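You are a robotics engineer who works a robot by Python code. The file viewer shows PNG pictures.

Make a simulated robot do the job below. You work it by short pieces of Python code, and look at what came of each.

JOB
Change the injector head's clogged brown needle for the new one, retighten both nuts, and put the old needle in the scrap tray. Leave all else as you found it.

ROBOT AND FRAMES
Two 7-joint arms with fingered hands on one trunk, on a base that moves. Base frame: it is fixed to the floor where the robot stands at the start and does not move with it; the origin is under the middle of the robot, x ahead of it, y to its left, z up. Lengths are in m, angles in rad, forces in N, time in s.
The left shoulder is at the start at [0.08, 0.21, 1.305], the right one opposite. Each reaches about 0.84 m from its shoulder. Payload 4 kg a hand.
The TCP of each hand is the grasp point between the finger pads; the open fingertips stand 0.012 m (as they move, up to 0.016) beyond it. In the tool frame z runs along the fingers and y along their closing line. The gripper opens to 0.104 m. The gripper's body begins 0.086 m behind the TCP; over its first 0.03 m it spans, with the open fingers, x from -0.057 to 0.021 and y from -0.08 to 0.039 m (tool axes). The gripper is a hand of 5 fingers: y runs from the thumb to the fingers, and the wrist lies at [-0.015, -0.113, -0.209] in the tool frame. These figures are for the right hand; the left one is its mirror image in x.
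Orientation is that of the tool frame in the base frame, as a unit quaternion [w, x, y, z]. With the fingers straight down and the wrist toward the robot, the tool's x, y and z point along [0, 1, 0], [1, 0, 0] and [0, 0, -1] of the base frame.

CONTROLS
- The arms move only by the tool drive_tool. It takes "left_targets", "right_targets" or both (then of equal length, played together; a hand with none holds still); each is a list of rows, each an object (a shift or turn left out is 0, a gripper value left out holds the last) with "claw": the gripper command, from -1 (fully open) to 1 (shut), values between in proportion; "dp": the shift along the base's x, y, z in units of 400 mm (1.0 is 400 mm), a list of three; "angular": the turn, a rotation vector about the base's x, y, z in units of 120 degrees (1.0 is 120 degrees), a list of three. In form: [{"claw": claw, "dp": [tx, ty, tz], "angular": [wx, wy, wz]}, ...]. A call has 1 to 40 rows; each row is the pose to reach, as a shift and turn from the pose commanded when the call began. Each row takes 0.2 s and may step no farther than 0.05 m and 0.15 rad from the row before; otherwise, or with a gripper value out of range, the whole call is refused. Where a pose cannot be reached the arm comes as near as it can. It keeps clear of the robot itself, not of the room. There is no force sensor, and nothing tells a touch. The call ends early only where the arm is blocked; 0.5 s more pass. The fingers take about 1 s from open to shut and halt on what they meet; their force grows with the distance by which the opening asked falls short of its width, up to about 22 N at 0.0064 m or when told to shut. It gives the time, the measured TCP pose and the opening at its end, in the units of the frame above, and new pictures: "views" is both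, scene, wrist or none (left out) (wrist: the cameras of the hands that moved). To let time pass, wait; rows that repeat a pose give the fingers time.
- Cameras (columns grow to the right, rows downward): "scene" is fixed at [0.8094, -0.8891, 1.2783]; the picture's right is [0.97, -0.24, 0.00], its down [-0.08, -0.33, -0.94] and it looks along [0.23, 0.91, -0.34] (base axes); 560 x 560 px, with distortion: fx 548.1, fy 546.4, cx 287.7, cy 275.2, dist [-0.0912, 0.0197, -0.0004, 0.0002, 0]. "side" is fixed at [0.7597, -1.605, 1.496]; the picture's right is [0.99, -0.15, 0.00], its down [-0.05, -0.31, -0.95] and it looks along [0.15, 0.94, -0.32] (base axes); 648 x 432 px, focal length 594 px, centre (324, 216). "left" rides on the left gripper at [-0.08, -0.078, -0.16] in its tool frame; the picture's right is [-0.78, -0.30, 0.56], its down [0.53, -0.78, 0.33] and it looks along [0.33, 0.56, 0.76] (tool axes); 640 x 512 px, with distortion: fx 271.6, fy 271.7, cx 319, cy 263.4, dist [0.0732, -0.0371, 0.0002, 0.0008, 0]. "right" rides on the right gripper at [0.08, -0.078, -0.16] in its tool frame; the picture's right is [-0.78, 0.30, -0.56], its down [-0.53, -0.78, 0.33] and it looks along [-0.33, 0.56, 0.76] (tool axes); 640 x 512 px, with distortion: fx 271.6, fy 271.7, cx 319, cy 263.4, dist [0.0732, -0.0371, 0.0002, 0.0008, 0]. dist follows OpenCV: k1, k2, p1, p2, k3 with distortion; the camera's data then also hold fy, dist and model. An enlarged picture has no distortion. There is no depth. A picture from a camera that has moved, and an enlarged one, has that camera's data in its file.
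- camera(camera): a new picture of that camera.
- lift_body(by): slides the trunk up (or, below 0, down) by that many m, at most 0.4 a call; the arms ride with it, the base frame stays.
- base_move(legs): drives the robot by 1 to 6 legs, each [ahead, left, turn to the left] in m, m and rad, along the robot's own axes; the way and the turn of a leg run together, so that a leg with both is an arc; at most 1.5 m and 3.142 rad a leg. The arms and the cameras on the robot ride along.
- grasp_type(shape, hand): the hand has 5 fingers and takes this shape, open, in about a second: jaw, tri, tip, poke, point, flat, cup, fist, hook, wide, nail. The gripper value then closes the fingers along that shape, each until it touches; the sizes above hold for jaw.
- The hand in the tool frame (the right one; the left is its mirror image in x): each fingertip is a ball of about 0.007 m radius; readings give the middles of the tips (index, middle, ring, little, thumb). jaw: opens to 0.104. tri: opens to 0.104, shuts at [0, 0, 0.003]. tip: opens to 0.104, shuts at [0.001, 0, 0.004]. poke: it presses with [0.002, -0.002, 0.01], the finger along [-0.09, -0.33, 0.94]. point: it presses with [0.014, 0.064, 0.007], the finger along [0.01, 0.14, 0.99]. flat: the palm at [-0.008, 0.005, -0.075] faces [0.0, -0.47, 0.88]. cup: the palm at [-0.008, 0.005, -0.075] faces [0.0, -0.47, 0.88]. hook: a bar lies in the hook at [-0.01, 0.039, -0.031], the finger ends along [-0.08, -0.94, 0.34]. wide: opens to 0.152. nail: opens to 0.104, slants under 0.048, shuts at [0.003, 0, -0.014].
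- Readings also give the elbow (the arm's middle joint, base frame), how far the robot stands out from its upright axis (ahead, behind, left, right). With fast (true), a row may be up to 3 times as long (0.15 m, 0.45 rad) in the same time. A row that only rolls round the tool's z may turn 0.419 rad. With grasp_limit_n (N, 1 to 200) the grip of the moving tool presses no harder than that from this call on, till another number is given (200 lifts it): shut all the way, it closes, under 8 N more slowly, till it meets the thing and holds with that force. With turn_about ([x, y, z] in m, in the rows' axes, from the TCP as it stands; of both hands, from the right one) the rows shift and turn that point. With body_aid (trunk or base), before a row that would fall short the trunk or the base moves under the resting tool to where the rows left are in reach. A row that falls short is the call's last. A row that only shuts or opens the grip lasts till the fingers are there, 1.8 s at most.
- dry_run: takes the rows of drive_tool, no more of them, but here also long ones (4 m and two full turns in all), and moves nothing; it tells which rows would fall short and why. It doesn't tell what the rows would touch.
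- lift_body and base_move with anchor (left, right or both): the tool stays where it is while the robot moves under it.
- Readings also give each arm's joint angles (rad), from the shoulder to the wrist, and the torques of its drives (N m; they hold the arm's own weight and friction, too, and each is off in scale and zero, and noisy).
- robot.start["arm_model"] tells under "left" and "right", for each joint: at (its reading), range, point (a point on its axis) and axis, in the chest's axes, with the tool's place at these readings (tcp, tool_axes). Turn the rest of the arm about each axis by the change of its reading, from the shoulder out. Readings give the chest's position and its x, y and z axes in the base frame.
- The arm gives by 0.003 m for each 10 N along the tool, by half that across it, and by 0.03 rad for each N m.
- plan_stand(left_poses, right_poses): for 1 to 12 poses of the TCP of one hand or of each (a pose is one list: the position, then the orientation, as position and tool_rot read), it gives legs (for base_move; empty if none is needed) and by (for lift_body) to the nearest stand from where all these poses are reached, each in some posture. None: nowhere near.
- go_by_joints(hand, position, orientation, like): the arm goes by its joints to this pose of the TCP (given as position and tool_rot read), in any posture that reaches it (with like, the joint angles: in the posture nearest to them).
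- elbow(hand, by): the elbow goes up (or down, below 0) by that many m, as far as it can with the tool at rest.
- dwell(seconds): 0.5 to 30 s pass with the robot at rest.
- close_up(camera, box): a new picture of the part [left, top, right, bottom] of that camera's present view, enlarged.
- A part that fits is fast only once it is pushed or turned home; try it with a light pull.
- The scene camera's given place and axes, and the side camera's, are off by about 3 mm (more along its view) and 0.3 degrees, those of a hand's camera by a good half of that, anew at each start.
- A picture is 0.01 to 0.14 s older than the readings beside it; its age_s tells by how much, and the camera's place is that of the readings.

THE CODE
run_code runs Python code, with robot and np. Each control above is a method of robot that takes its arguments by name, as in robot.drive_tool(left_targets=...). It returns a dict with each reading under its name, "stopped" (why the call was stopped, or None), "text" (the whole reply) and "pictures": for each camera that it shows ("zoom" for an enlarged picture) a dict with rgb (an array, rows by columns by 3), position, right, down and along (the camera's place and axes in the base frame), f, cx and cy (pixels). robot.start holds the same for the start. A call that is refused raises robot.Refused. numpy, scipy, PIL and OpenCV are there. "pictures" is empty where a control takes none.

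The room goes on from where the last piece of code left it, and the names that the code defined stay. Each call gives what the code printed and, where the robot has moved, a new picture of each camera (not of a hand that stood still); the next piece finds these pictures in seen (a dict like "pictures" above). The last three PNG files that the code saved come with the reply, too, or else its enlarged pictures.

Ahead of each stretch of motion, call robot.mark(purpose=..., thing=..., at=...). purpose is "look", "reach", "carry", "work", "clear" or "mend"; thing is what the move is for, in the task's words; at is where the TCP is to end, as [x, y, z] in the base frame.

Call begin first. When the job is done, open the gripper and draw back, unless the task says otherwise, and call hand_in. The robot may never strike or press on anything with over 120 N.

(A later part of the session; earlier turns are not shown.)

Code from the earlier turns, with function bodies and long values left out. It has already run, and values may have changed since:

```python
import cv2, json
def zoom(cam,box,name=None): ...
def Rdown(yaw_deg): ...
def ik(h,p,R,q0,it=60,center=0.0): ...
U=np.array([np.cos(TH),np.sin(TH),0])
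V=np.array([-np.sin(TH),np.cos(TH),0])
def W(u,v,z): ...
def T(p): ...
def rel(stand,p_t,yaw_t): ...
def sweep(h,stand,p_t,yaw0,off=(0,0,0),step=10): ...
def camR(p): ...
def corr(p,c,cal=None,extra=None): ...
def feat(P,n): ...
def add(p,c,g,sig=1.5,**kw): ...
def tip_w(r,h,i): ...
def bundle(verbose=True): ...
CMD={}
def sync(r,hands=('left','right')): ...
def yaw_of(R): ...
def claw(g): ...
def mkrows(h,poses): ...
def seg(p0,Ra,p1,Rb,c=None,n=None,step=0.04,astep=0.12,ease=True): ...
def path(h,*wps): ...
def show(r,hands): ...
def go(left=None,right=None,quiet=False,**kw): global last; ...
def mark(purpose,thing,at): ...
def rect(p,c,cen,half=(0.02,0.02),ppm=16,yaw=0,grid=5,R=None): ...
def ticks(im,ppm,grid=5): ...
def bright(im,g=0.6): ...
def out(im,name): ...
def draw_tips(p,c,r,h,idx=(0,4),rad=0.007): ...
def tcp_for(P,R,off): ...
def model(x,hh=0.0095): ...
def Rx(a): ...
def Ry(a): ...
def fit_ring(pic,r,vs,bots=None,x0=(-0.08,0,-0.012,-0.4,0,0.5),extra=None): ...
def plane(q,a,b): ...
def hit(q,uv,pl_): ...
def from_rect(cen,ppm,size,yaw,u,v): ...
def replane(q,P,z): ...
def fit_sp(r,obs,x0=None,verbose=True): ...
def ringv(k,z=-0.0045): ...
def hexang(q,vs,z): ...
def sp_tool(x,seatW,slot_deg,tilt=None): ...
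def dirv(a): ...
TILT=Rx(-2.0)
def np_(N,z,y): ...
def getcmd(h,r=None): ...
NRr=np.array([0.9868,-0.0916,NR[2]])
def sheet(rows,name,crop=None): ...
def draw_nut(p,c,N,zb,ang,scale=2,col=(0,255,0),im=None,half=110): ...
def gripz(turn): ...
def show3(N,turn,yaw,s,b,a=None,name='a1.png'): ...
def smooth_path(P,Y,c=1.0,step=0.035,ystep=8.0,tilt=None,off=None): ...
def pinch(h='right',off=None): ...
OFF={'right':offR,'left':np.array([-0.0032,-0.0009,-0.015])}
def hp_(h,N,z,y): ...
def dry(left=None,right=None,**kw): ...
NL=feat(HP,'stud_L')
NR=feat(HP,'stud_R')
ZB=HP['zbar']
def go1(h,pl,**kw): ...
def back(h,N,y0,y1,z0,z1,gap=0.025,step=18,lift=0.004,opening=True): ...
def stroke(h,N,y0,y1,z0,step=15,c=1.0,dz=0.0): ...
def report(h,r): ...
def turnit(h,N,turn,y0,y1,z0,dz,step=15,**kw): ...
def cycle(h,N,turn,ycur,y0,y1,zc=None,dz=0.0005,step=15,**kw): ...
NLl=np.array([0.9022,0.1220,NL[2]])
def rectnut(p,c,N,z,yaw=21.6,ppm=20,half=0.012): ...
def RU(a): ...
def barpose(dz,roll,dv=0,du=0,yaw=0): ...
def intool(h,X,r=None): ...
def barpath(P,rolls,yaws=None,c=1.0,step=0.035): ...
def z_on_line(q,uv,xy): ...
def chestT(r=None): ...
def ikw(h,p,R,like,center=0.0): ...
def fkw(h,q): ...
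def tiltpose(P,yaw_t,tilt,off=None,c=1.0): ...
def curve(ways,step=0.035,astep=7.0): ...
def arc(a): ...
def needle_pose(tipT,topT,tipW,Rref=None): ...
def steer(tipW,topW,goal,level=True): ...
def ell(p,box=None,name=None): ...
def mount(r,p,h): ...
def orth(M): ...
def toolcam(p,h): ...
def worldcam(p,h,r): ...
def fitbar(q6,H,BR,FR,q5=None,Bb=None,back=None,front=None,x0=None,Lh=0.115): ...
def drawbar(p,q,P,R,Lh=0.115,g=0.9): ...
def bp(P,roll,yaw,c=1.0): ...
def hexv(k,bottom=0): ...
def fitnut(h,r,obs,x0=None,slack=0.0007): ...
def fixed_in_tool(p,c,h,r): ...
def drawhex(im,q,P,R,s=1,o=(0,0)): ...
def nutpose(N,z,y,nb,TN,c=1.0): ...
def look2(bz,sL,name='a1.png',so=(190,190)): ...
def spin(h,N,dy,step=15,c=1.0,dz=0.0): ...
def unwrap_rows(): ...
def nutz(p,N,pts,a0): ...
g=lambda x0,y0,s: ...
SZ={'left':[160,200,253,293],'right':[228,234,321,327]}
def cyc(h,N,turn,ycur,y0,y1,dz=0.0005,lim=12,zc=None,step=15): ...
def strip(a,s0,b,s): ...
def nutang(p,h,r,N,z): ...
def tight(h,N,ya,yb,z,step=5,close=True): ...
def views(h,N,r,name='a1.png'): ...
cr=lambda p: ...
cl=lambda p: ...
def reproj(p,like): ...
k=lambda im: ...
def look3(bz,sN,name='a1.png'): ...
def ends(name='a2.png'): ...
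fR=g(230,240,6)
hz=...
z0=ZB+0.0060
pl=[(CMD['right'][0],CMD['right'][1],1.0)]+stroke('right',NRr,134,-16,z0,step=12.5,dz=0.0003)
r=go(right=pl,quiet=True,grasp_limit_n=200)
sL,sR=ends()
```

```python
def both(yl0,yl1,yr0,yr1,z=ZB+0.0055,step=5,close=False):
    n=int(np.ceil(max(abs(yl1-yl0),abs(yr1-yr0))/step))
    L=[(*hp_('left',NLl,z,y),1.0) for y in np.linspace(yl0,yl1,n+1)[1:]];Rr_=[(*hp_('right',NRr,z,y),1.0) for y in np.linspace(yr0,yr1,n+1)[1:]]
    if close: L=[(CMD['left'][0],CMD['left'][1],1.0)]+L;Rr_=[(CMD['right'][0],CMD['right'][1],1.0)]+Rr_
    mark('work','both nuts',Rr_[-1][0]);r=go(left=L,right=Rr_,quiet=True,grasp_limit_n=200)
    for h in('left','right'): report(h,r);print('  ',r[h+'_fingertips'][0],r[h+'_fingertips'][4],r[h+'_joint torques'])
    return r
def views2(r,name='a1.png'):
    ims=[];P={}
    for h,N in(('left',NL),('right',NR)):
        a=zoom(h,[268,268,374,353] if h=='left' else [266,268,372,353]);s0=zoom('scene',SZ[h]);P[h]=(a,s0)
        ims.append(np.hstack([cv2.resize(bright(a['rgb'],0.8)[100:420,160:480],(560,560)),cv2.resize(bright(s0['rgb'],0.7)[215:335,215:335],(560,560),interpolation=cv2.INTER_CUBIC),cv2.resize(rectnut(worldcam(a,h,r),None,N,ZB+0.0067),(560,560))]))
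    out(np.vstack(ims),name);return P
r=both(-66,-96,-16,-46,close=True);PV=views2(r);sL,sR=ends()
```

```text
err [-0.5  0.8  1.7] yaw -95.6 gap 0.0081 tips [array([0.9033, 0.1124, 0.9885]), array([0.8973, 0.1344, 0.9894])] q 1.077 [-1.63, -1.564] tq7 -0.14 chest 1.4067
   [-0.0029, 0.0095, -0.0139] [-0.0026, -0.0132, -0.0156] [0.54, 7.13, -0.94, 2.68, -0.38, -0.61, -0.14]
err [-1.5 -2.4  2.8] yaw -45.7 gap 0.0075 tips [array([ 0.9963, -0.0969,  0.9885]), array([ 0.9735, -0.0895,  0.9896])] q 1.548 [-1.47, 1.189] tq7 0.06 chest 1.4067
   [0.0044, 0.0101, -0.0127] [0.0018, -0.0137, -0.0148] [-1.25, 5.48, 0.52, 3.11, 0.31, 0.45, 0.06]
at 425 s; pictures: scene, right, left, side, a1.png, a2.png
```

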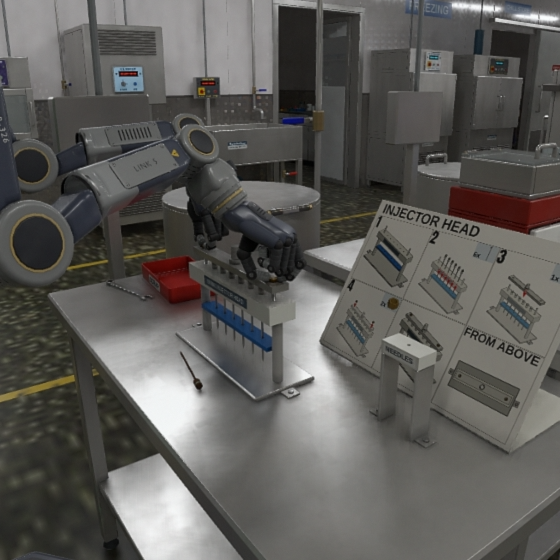

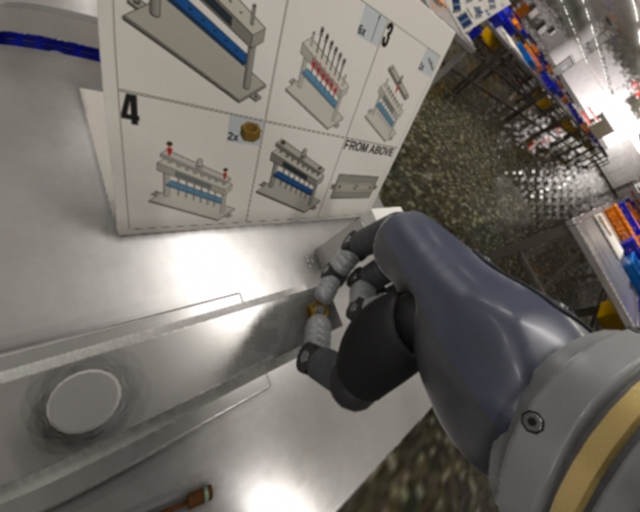

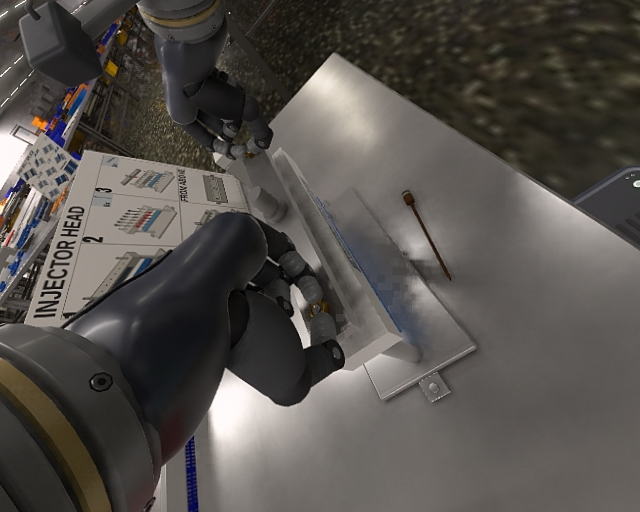

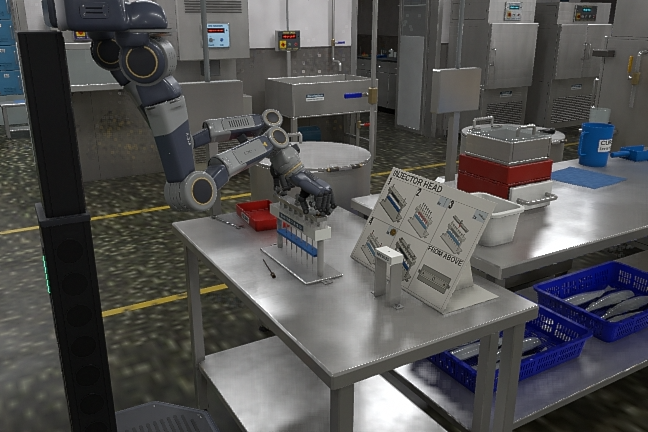

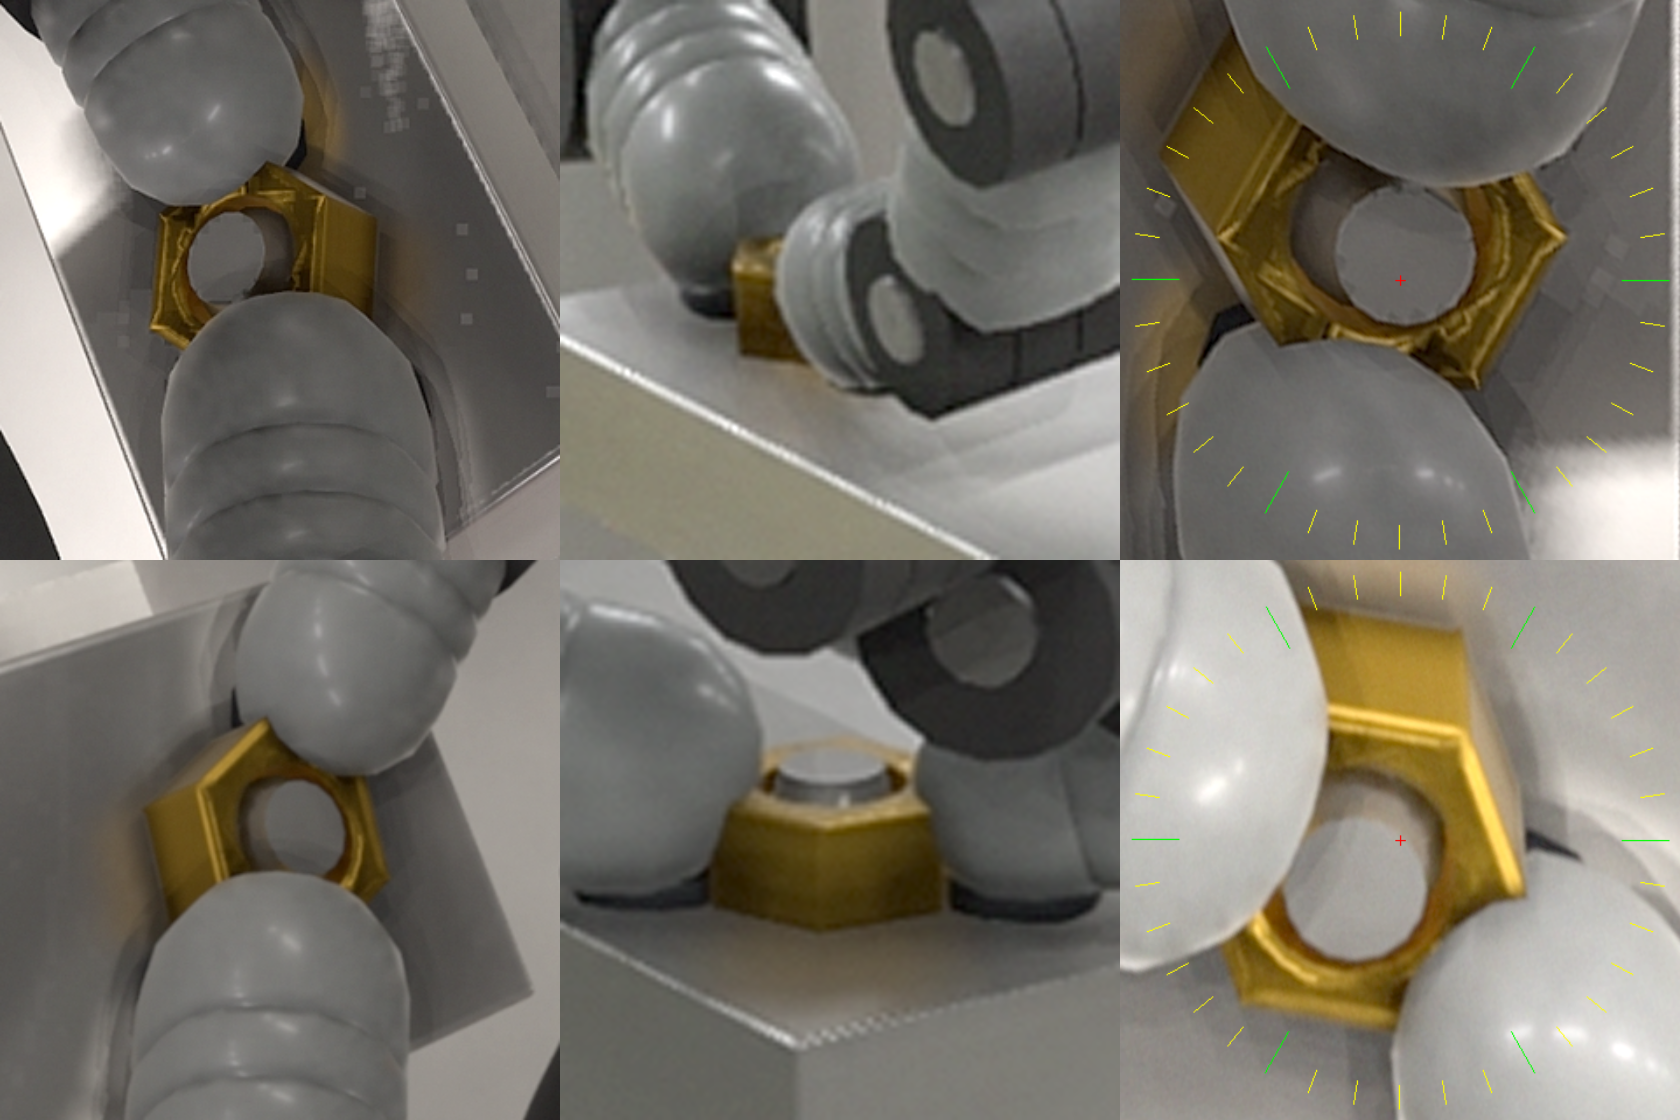

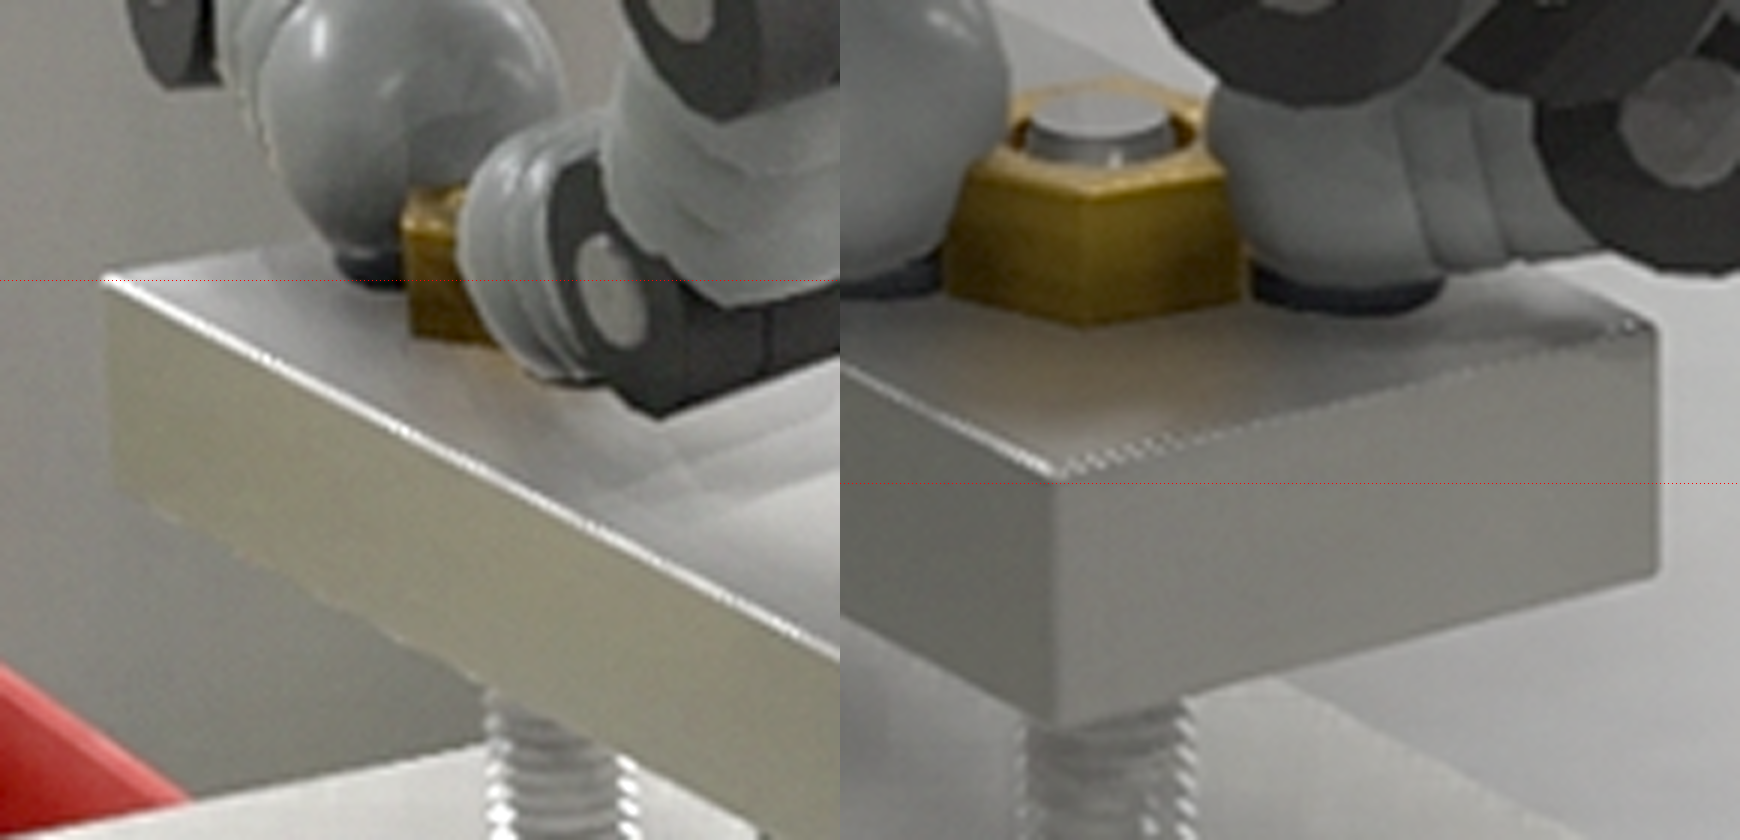

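```python
print(dry(left=[(*hp_('left',NLl,ZB+0.0055,y),1.0) for y in(-106,-116,-126)],right=[(*hp_('right',NRr,ZB+0.0055,y),1.0) for y in(-56,-66,-76)]))
r=both(-96,-126,-46,-76);PV=views2(r);sL,sR=ends()
```

```text
every row is in reach
err [-0.5  0.4  3. ] yaw -125.5 gap 0.0082 tips [array([0.8971, 0.1116, 0.989 ]), array([0.902 , 0.1351, 0.9901])] q 0.714 [-1.803, -1.988] tq7 -0.19 chest 1.4065
   [-0.0035, 0.0106, -0.013] [-0.0044, -0.0133, -0.015] [0.59, 8.41, -0.66, 3.19, -0.47, -0.49, -0.19]
err [ 0.1 -0.8  2.1] yaw -75.5 gap 0.0075 tips [array([ 0.995 , -0.0994,  0.989 ]), array([ 0.9788, -0.0826,  0.9889])] q 1.325 [-1.81, 1.709] tq7 0.05 chest 1.4065
   [0.005, 0.0094, -0.0139] [0.0018, -0.0137, -0.0148] [-0.37, 7.42, 1.41, 2.94, -0.01, 0.04, 0.05]
at 427 s; pictures: scene, right, left, side, a1.png, a2.png
```

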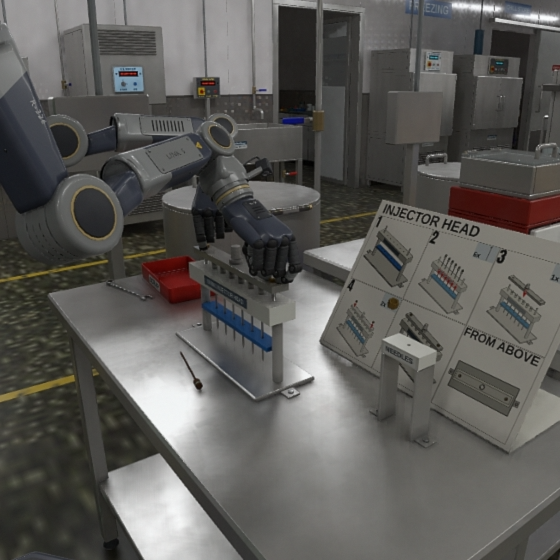

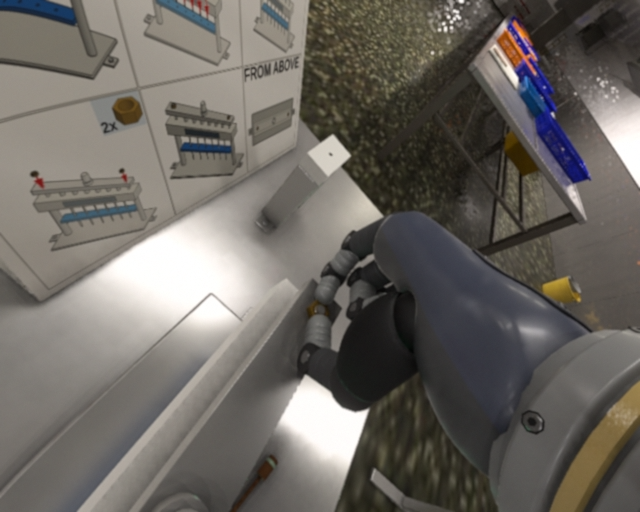

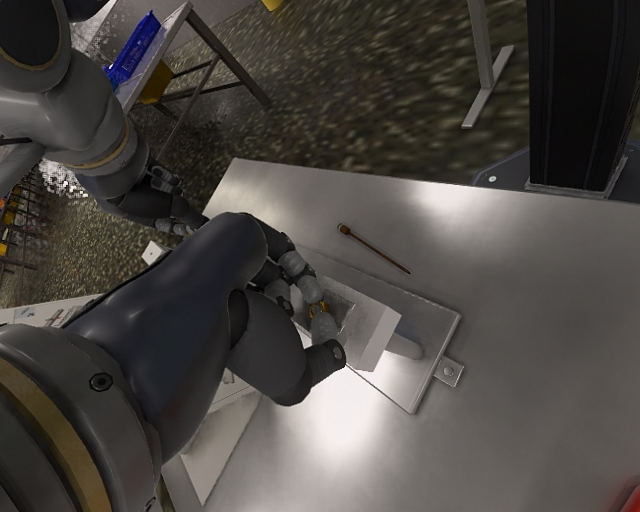

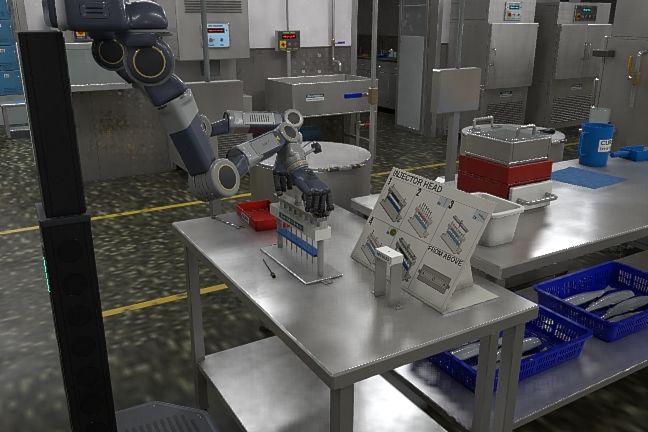

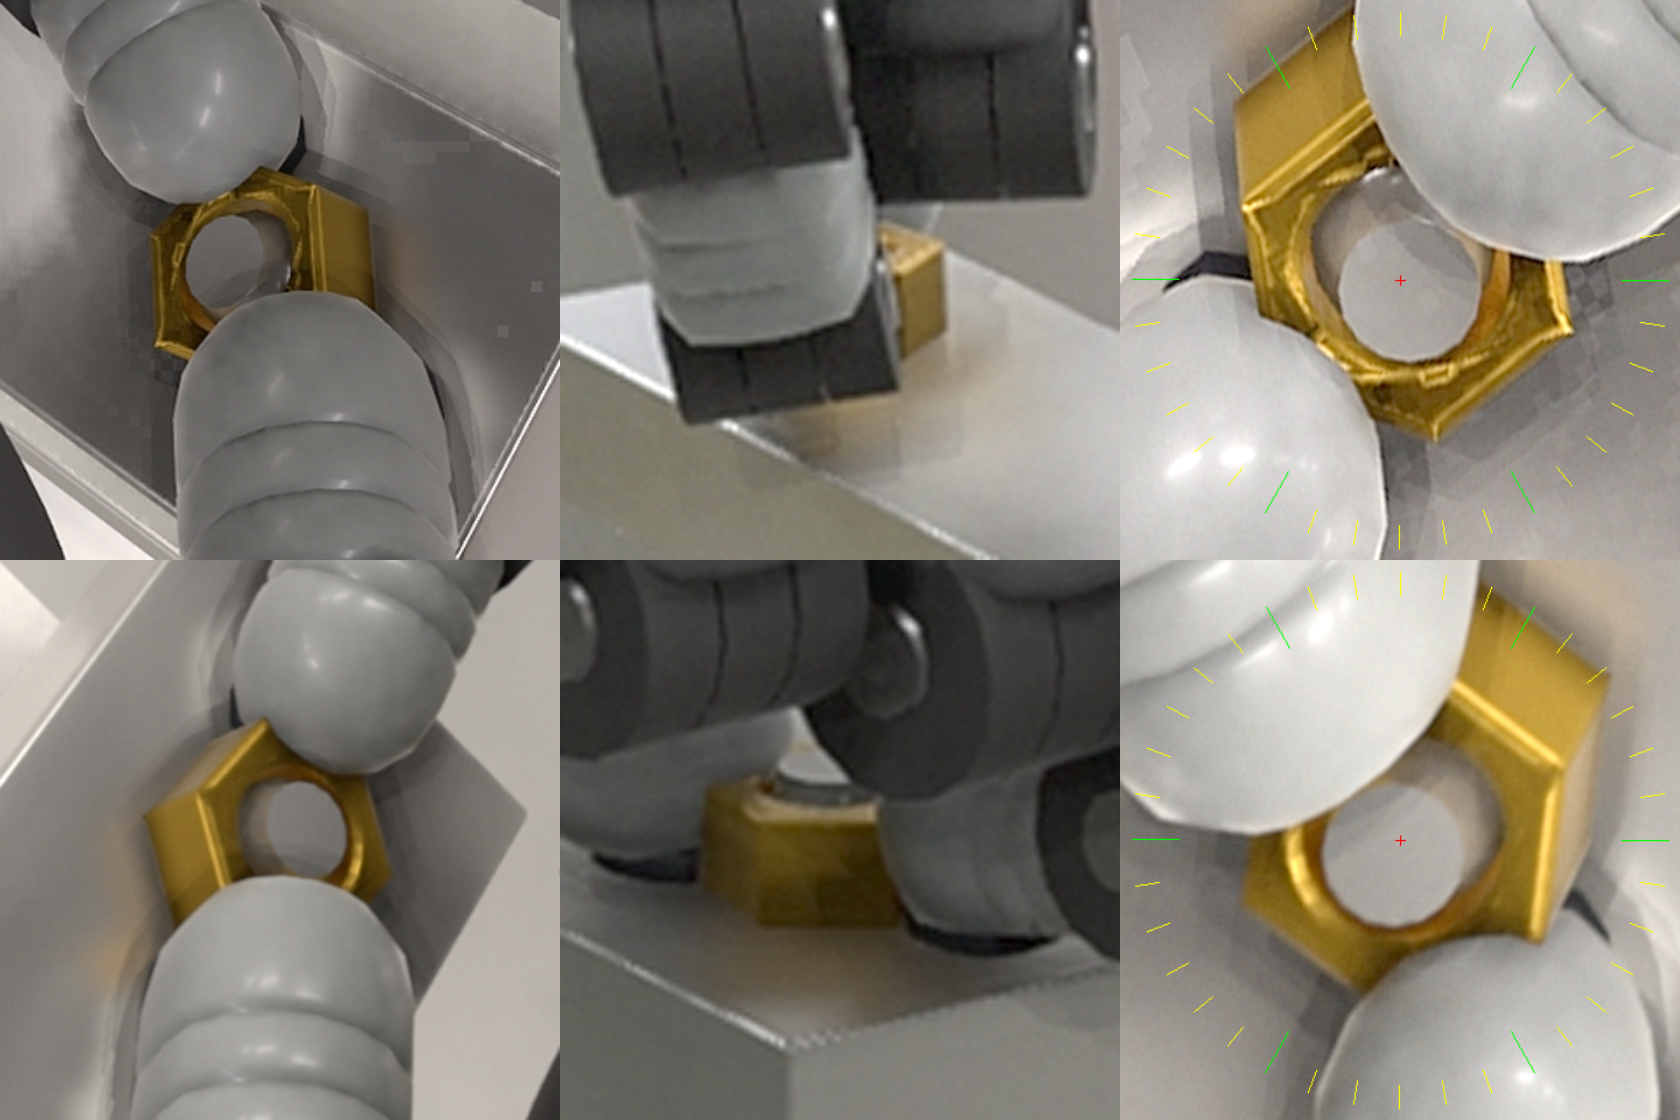

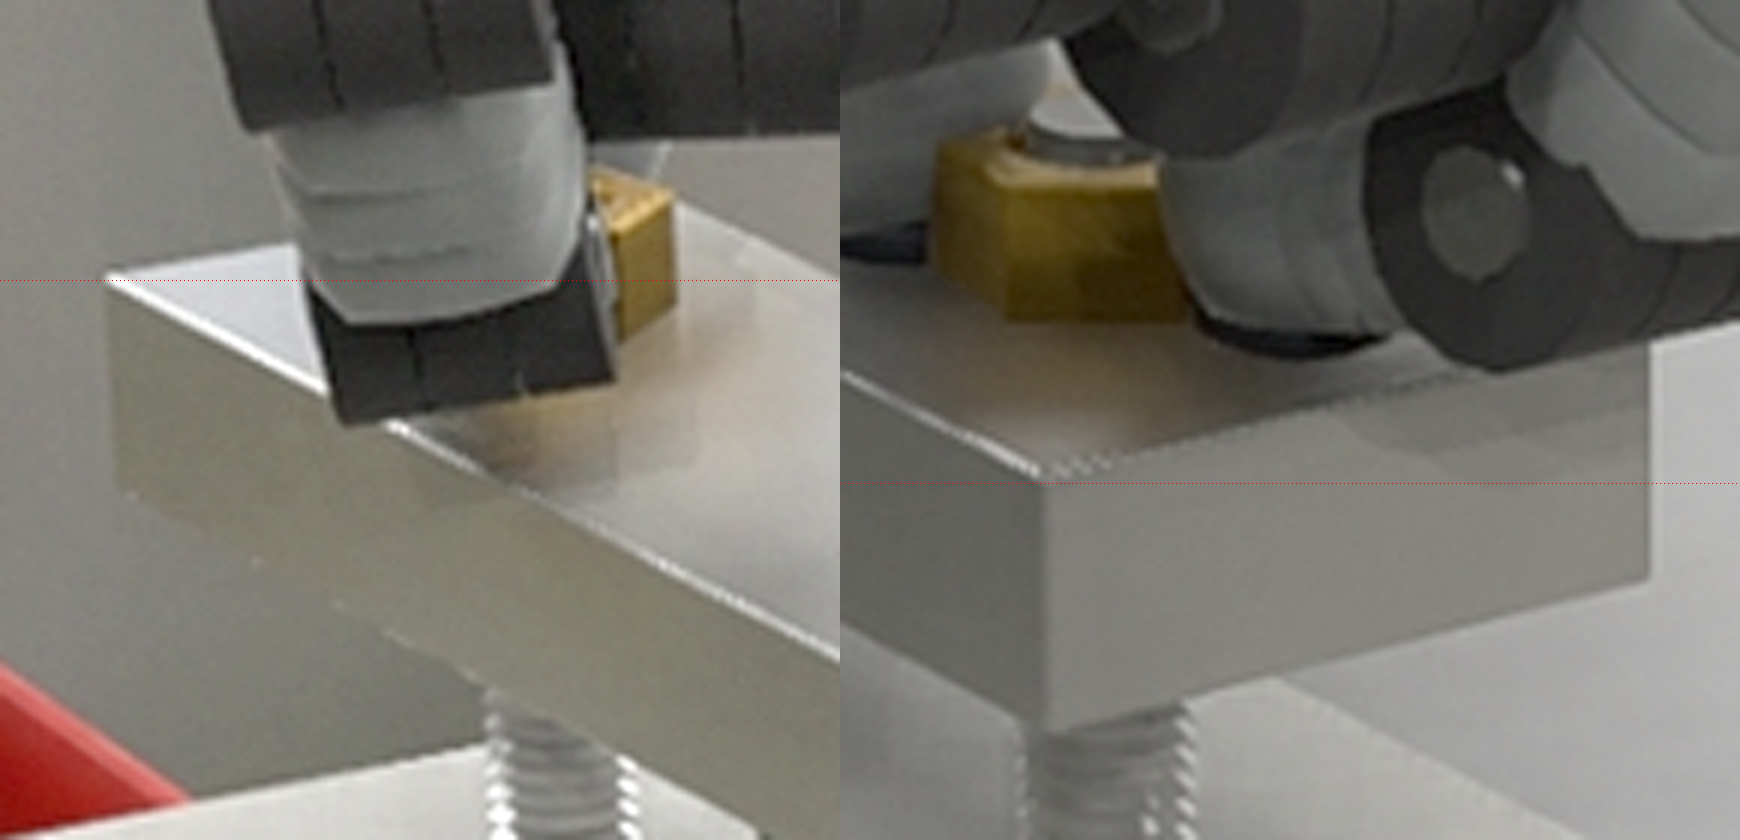

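```python
t=dry(left=[(*hp_('left',NLl,ZB+0.0055,y),1.0) for y in(-134,-142,-150)],right=[(*hp_('right',NRr,ZB+0.0055,y),1.0) for y in(-84,-92,-100)]);print(t)
assert 'every row' in t
r=both(-126,-150,-76,-100,step=4);PV=views2(r);sL,sR=ends()
```

```text
every row is in reach
err [-1.8  1.   3.3] yaw -149.7 gap 0.0082 tips [array([0.8918, 0.1151, 0.9893]), array([0.9062, 0.1362, 0.9902])] q 0.387 [-1.85, -2.335] tq7 -0.33 chest 1.4046
   [-0.0035, 0.0106, -0.013] [-0.0052, -0.0149, -0.0148] [-0.22, 12.5, -0.14, 4.34, 0.22, 0.69, -0.33]
err [-3.  -1.5  4. ] yaw -99.3 gap 0.0074 tips [array([ 0.988 , -0.1038,  0.9894]), array([ 0.9803, -0.0809,  0.9908])] q 1.093 [-1.981, 2.056] tq7 -0.01 chest 1.4046
   [0.0044, 0.0102, -0.0124] [0.0018, -0.0137, -0.0148] [-0.89, 8.96, 1.24, 3.21, 0.32, -0.21, -0.01]
at 429 s; pictures: scene, right, left, side, a1.png, a2.png
```

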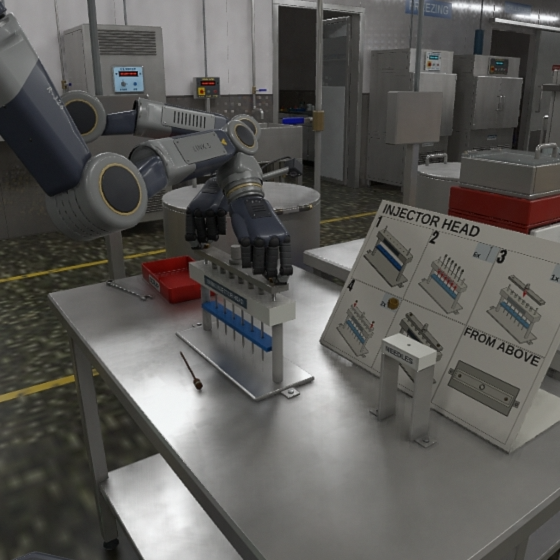

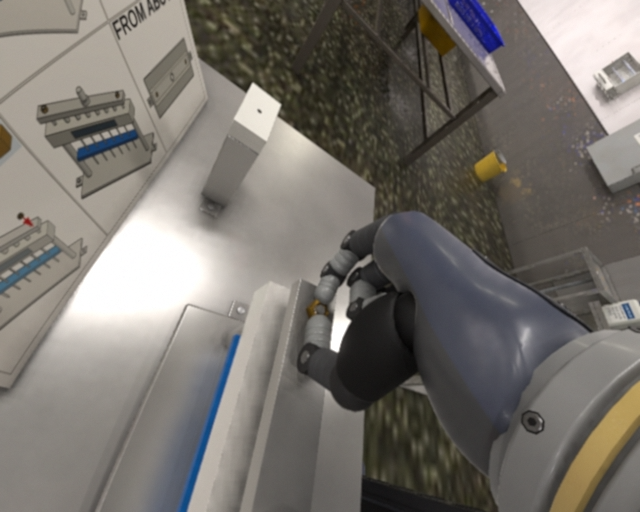

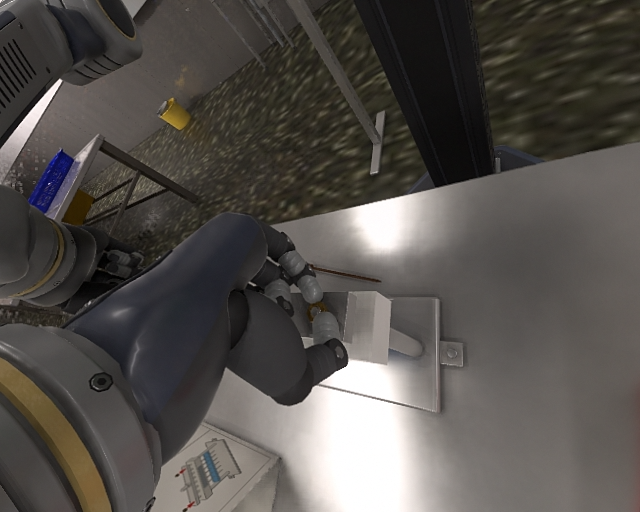

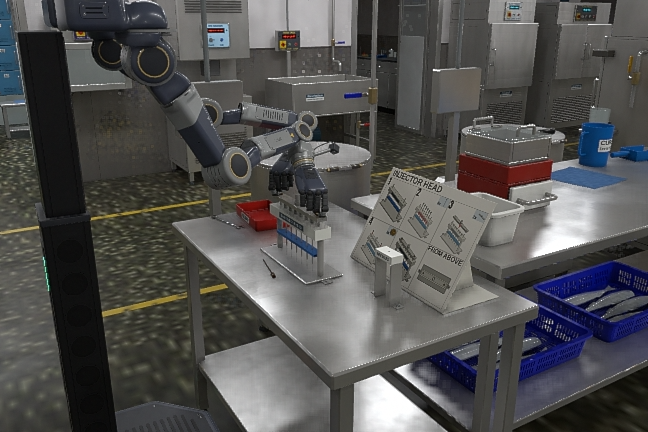

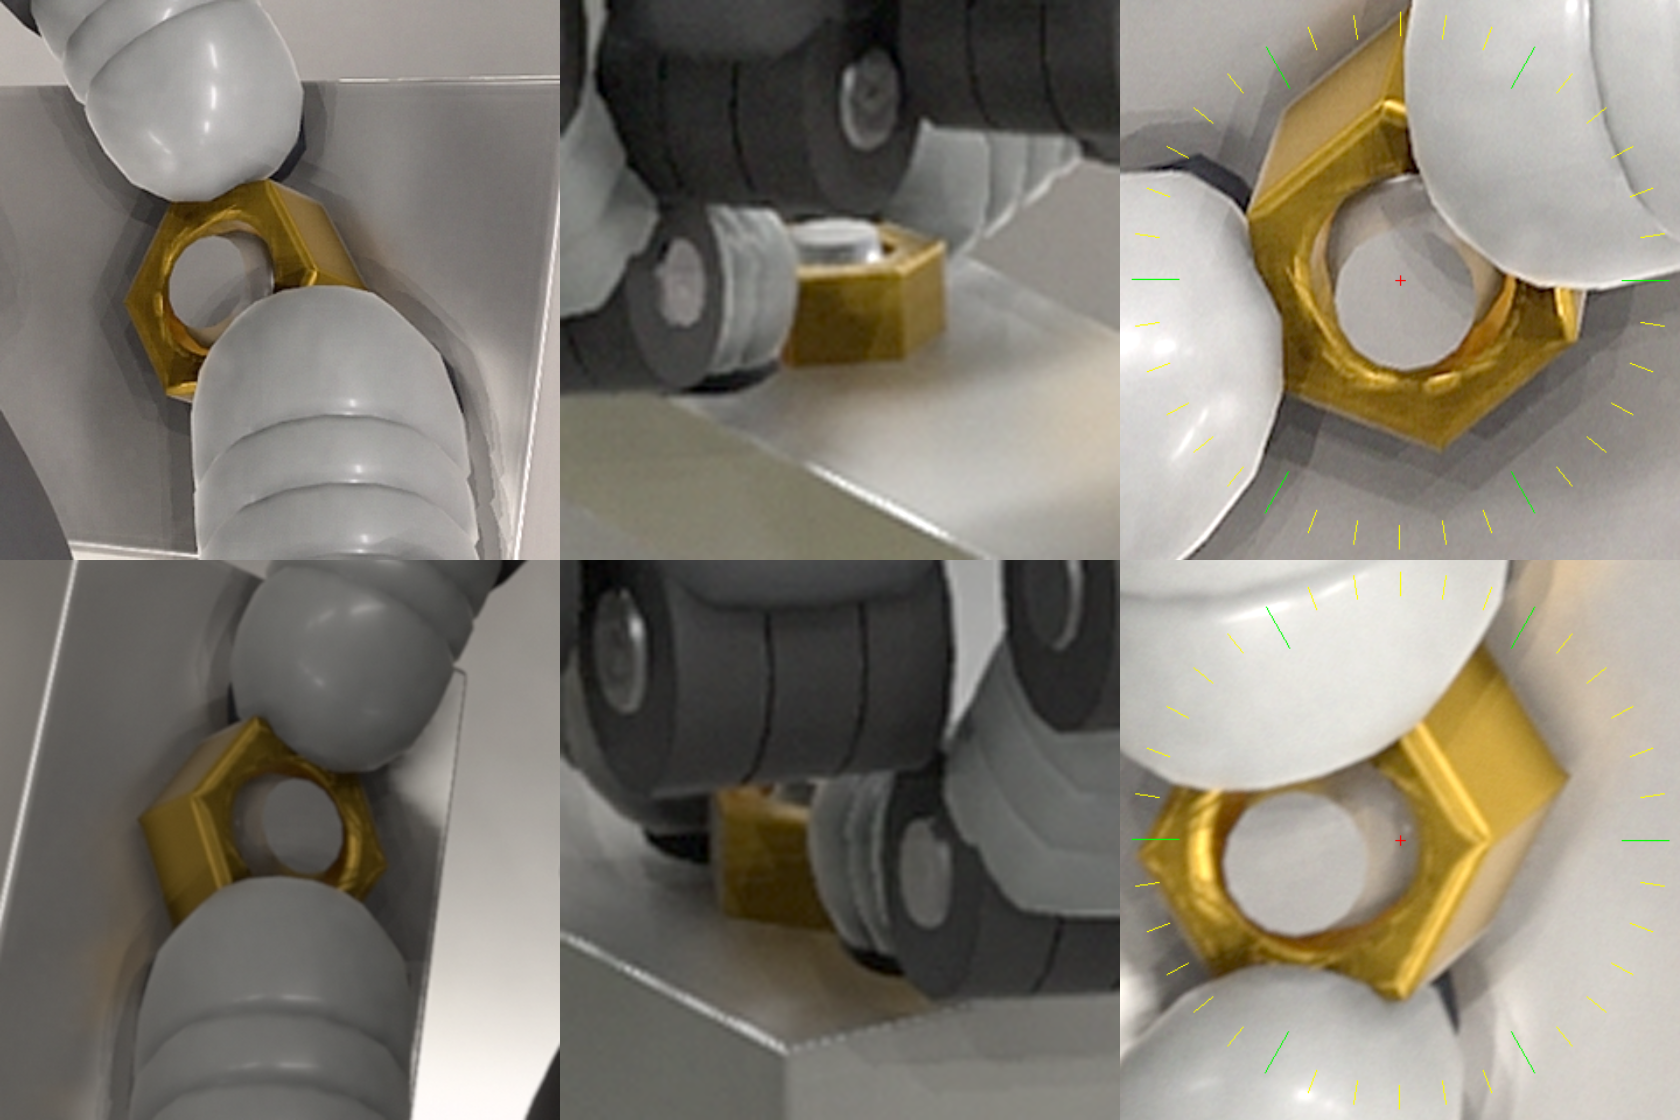

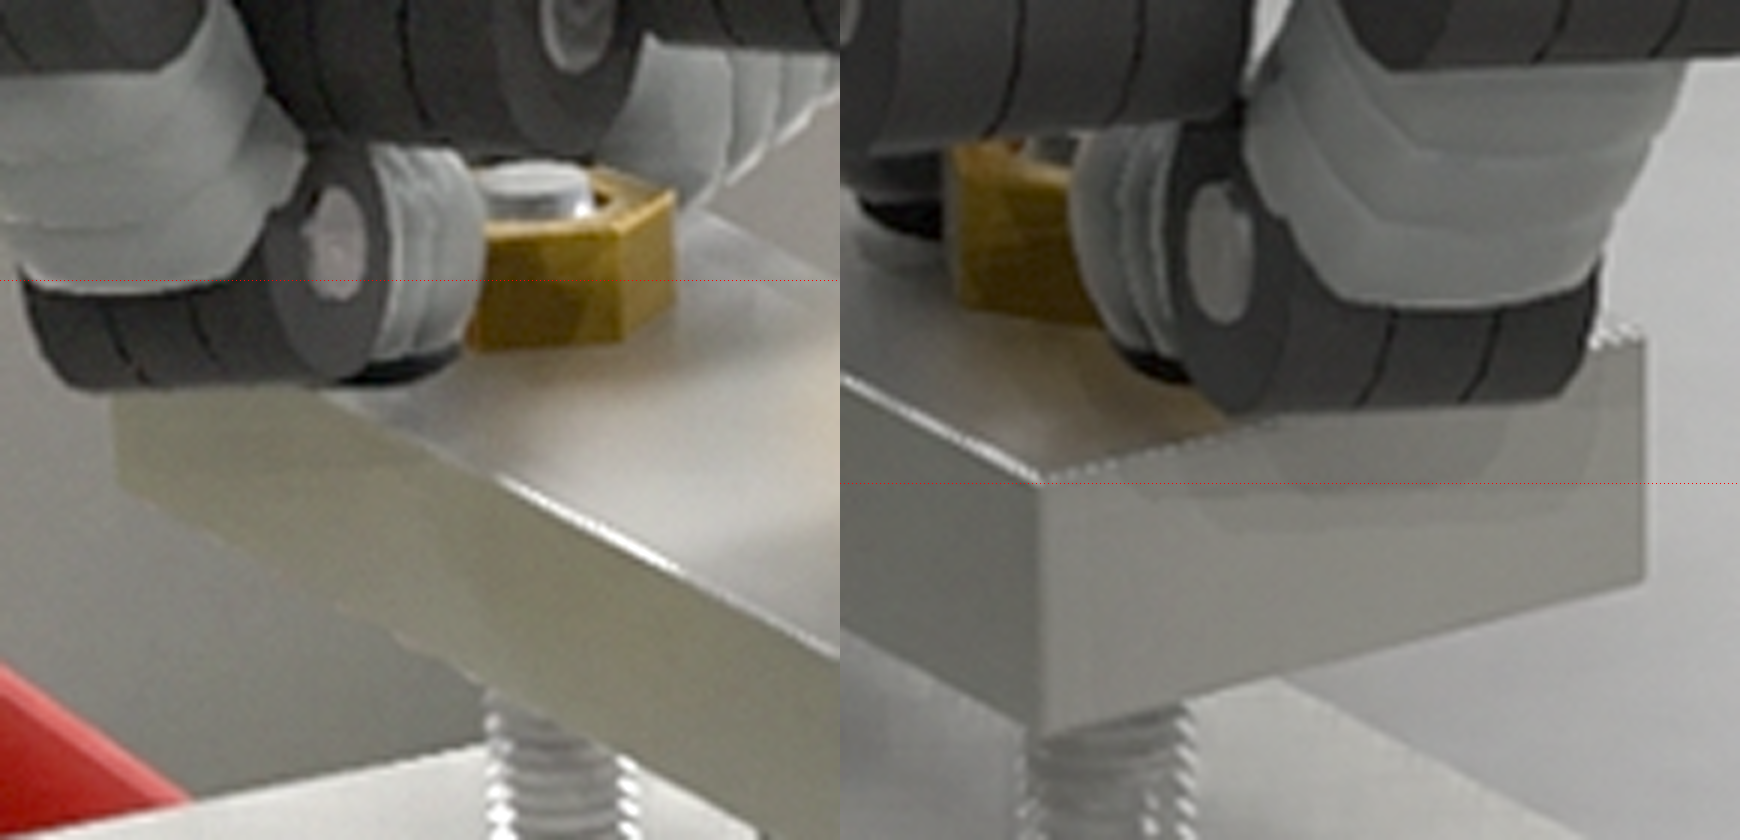

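```python
pL,RL_=CMD['left']
z0=ZB+0.0052
plR=back('right',NRr,-100,31,pinch('right',OFF['right'])[2],z0)
# left: open, rise, and start to unwind toward the needle's yaw
Q=curve([(pL+[0,0,0.002],-150),(pL+[0,0,0.02],-146),(pL+[0,0,0.045]+0.015*V,-130),(pL+[0,0,0.055]+0.04*V-0.02*U,-105),(pL+[0,0,0.055]+0.05*V-0.05*U,-85)],step=0.03,astep=7.5)
plL=[(pL+[0,0,0.002],RL_,claw(0.025))]+[(q[:3],Rdown(q[3]+21.6)@TILT,claw(0.025)) for q in Q]
print(len(plL),len(plR),dry(left=plL),dry(right=plR))
mark('reach','right nut',plR[-1][0]);r=go(left=plL,right=plR,quiet=True);report('right',r);report('left',r)
a,s0=views('right',NR,r);sL,sR=ends()
```

```text
11 10 every row is in reach every row is in reach
err [-0.9  0.5  3. ] yaw 30.8 gap 0.0255 tips [array([ 0.9992, -0.0751,  0.9905]), array([ 0.9748, -0.1076,  0.9898])] q 1.536 [-1.14, -0.616] tq7 -0.05 chest 1.4048
err [ 0.9 -0.2 -0.5] yaw -85.2 gap 0.0257 tips [array([0.8455, 0.1295, 1.0414]), array([0.8259, 0.1653, 1.0415])] q 1.552 [-1.808, -1.358] tq7 0.02 chest 1.4048
at 432 s; pictures: scene, right, left, side, a1.png, a2.png
```

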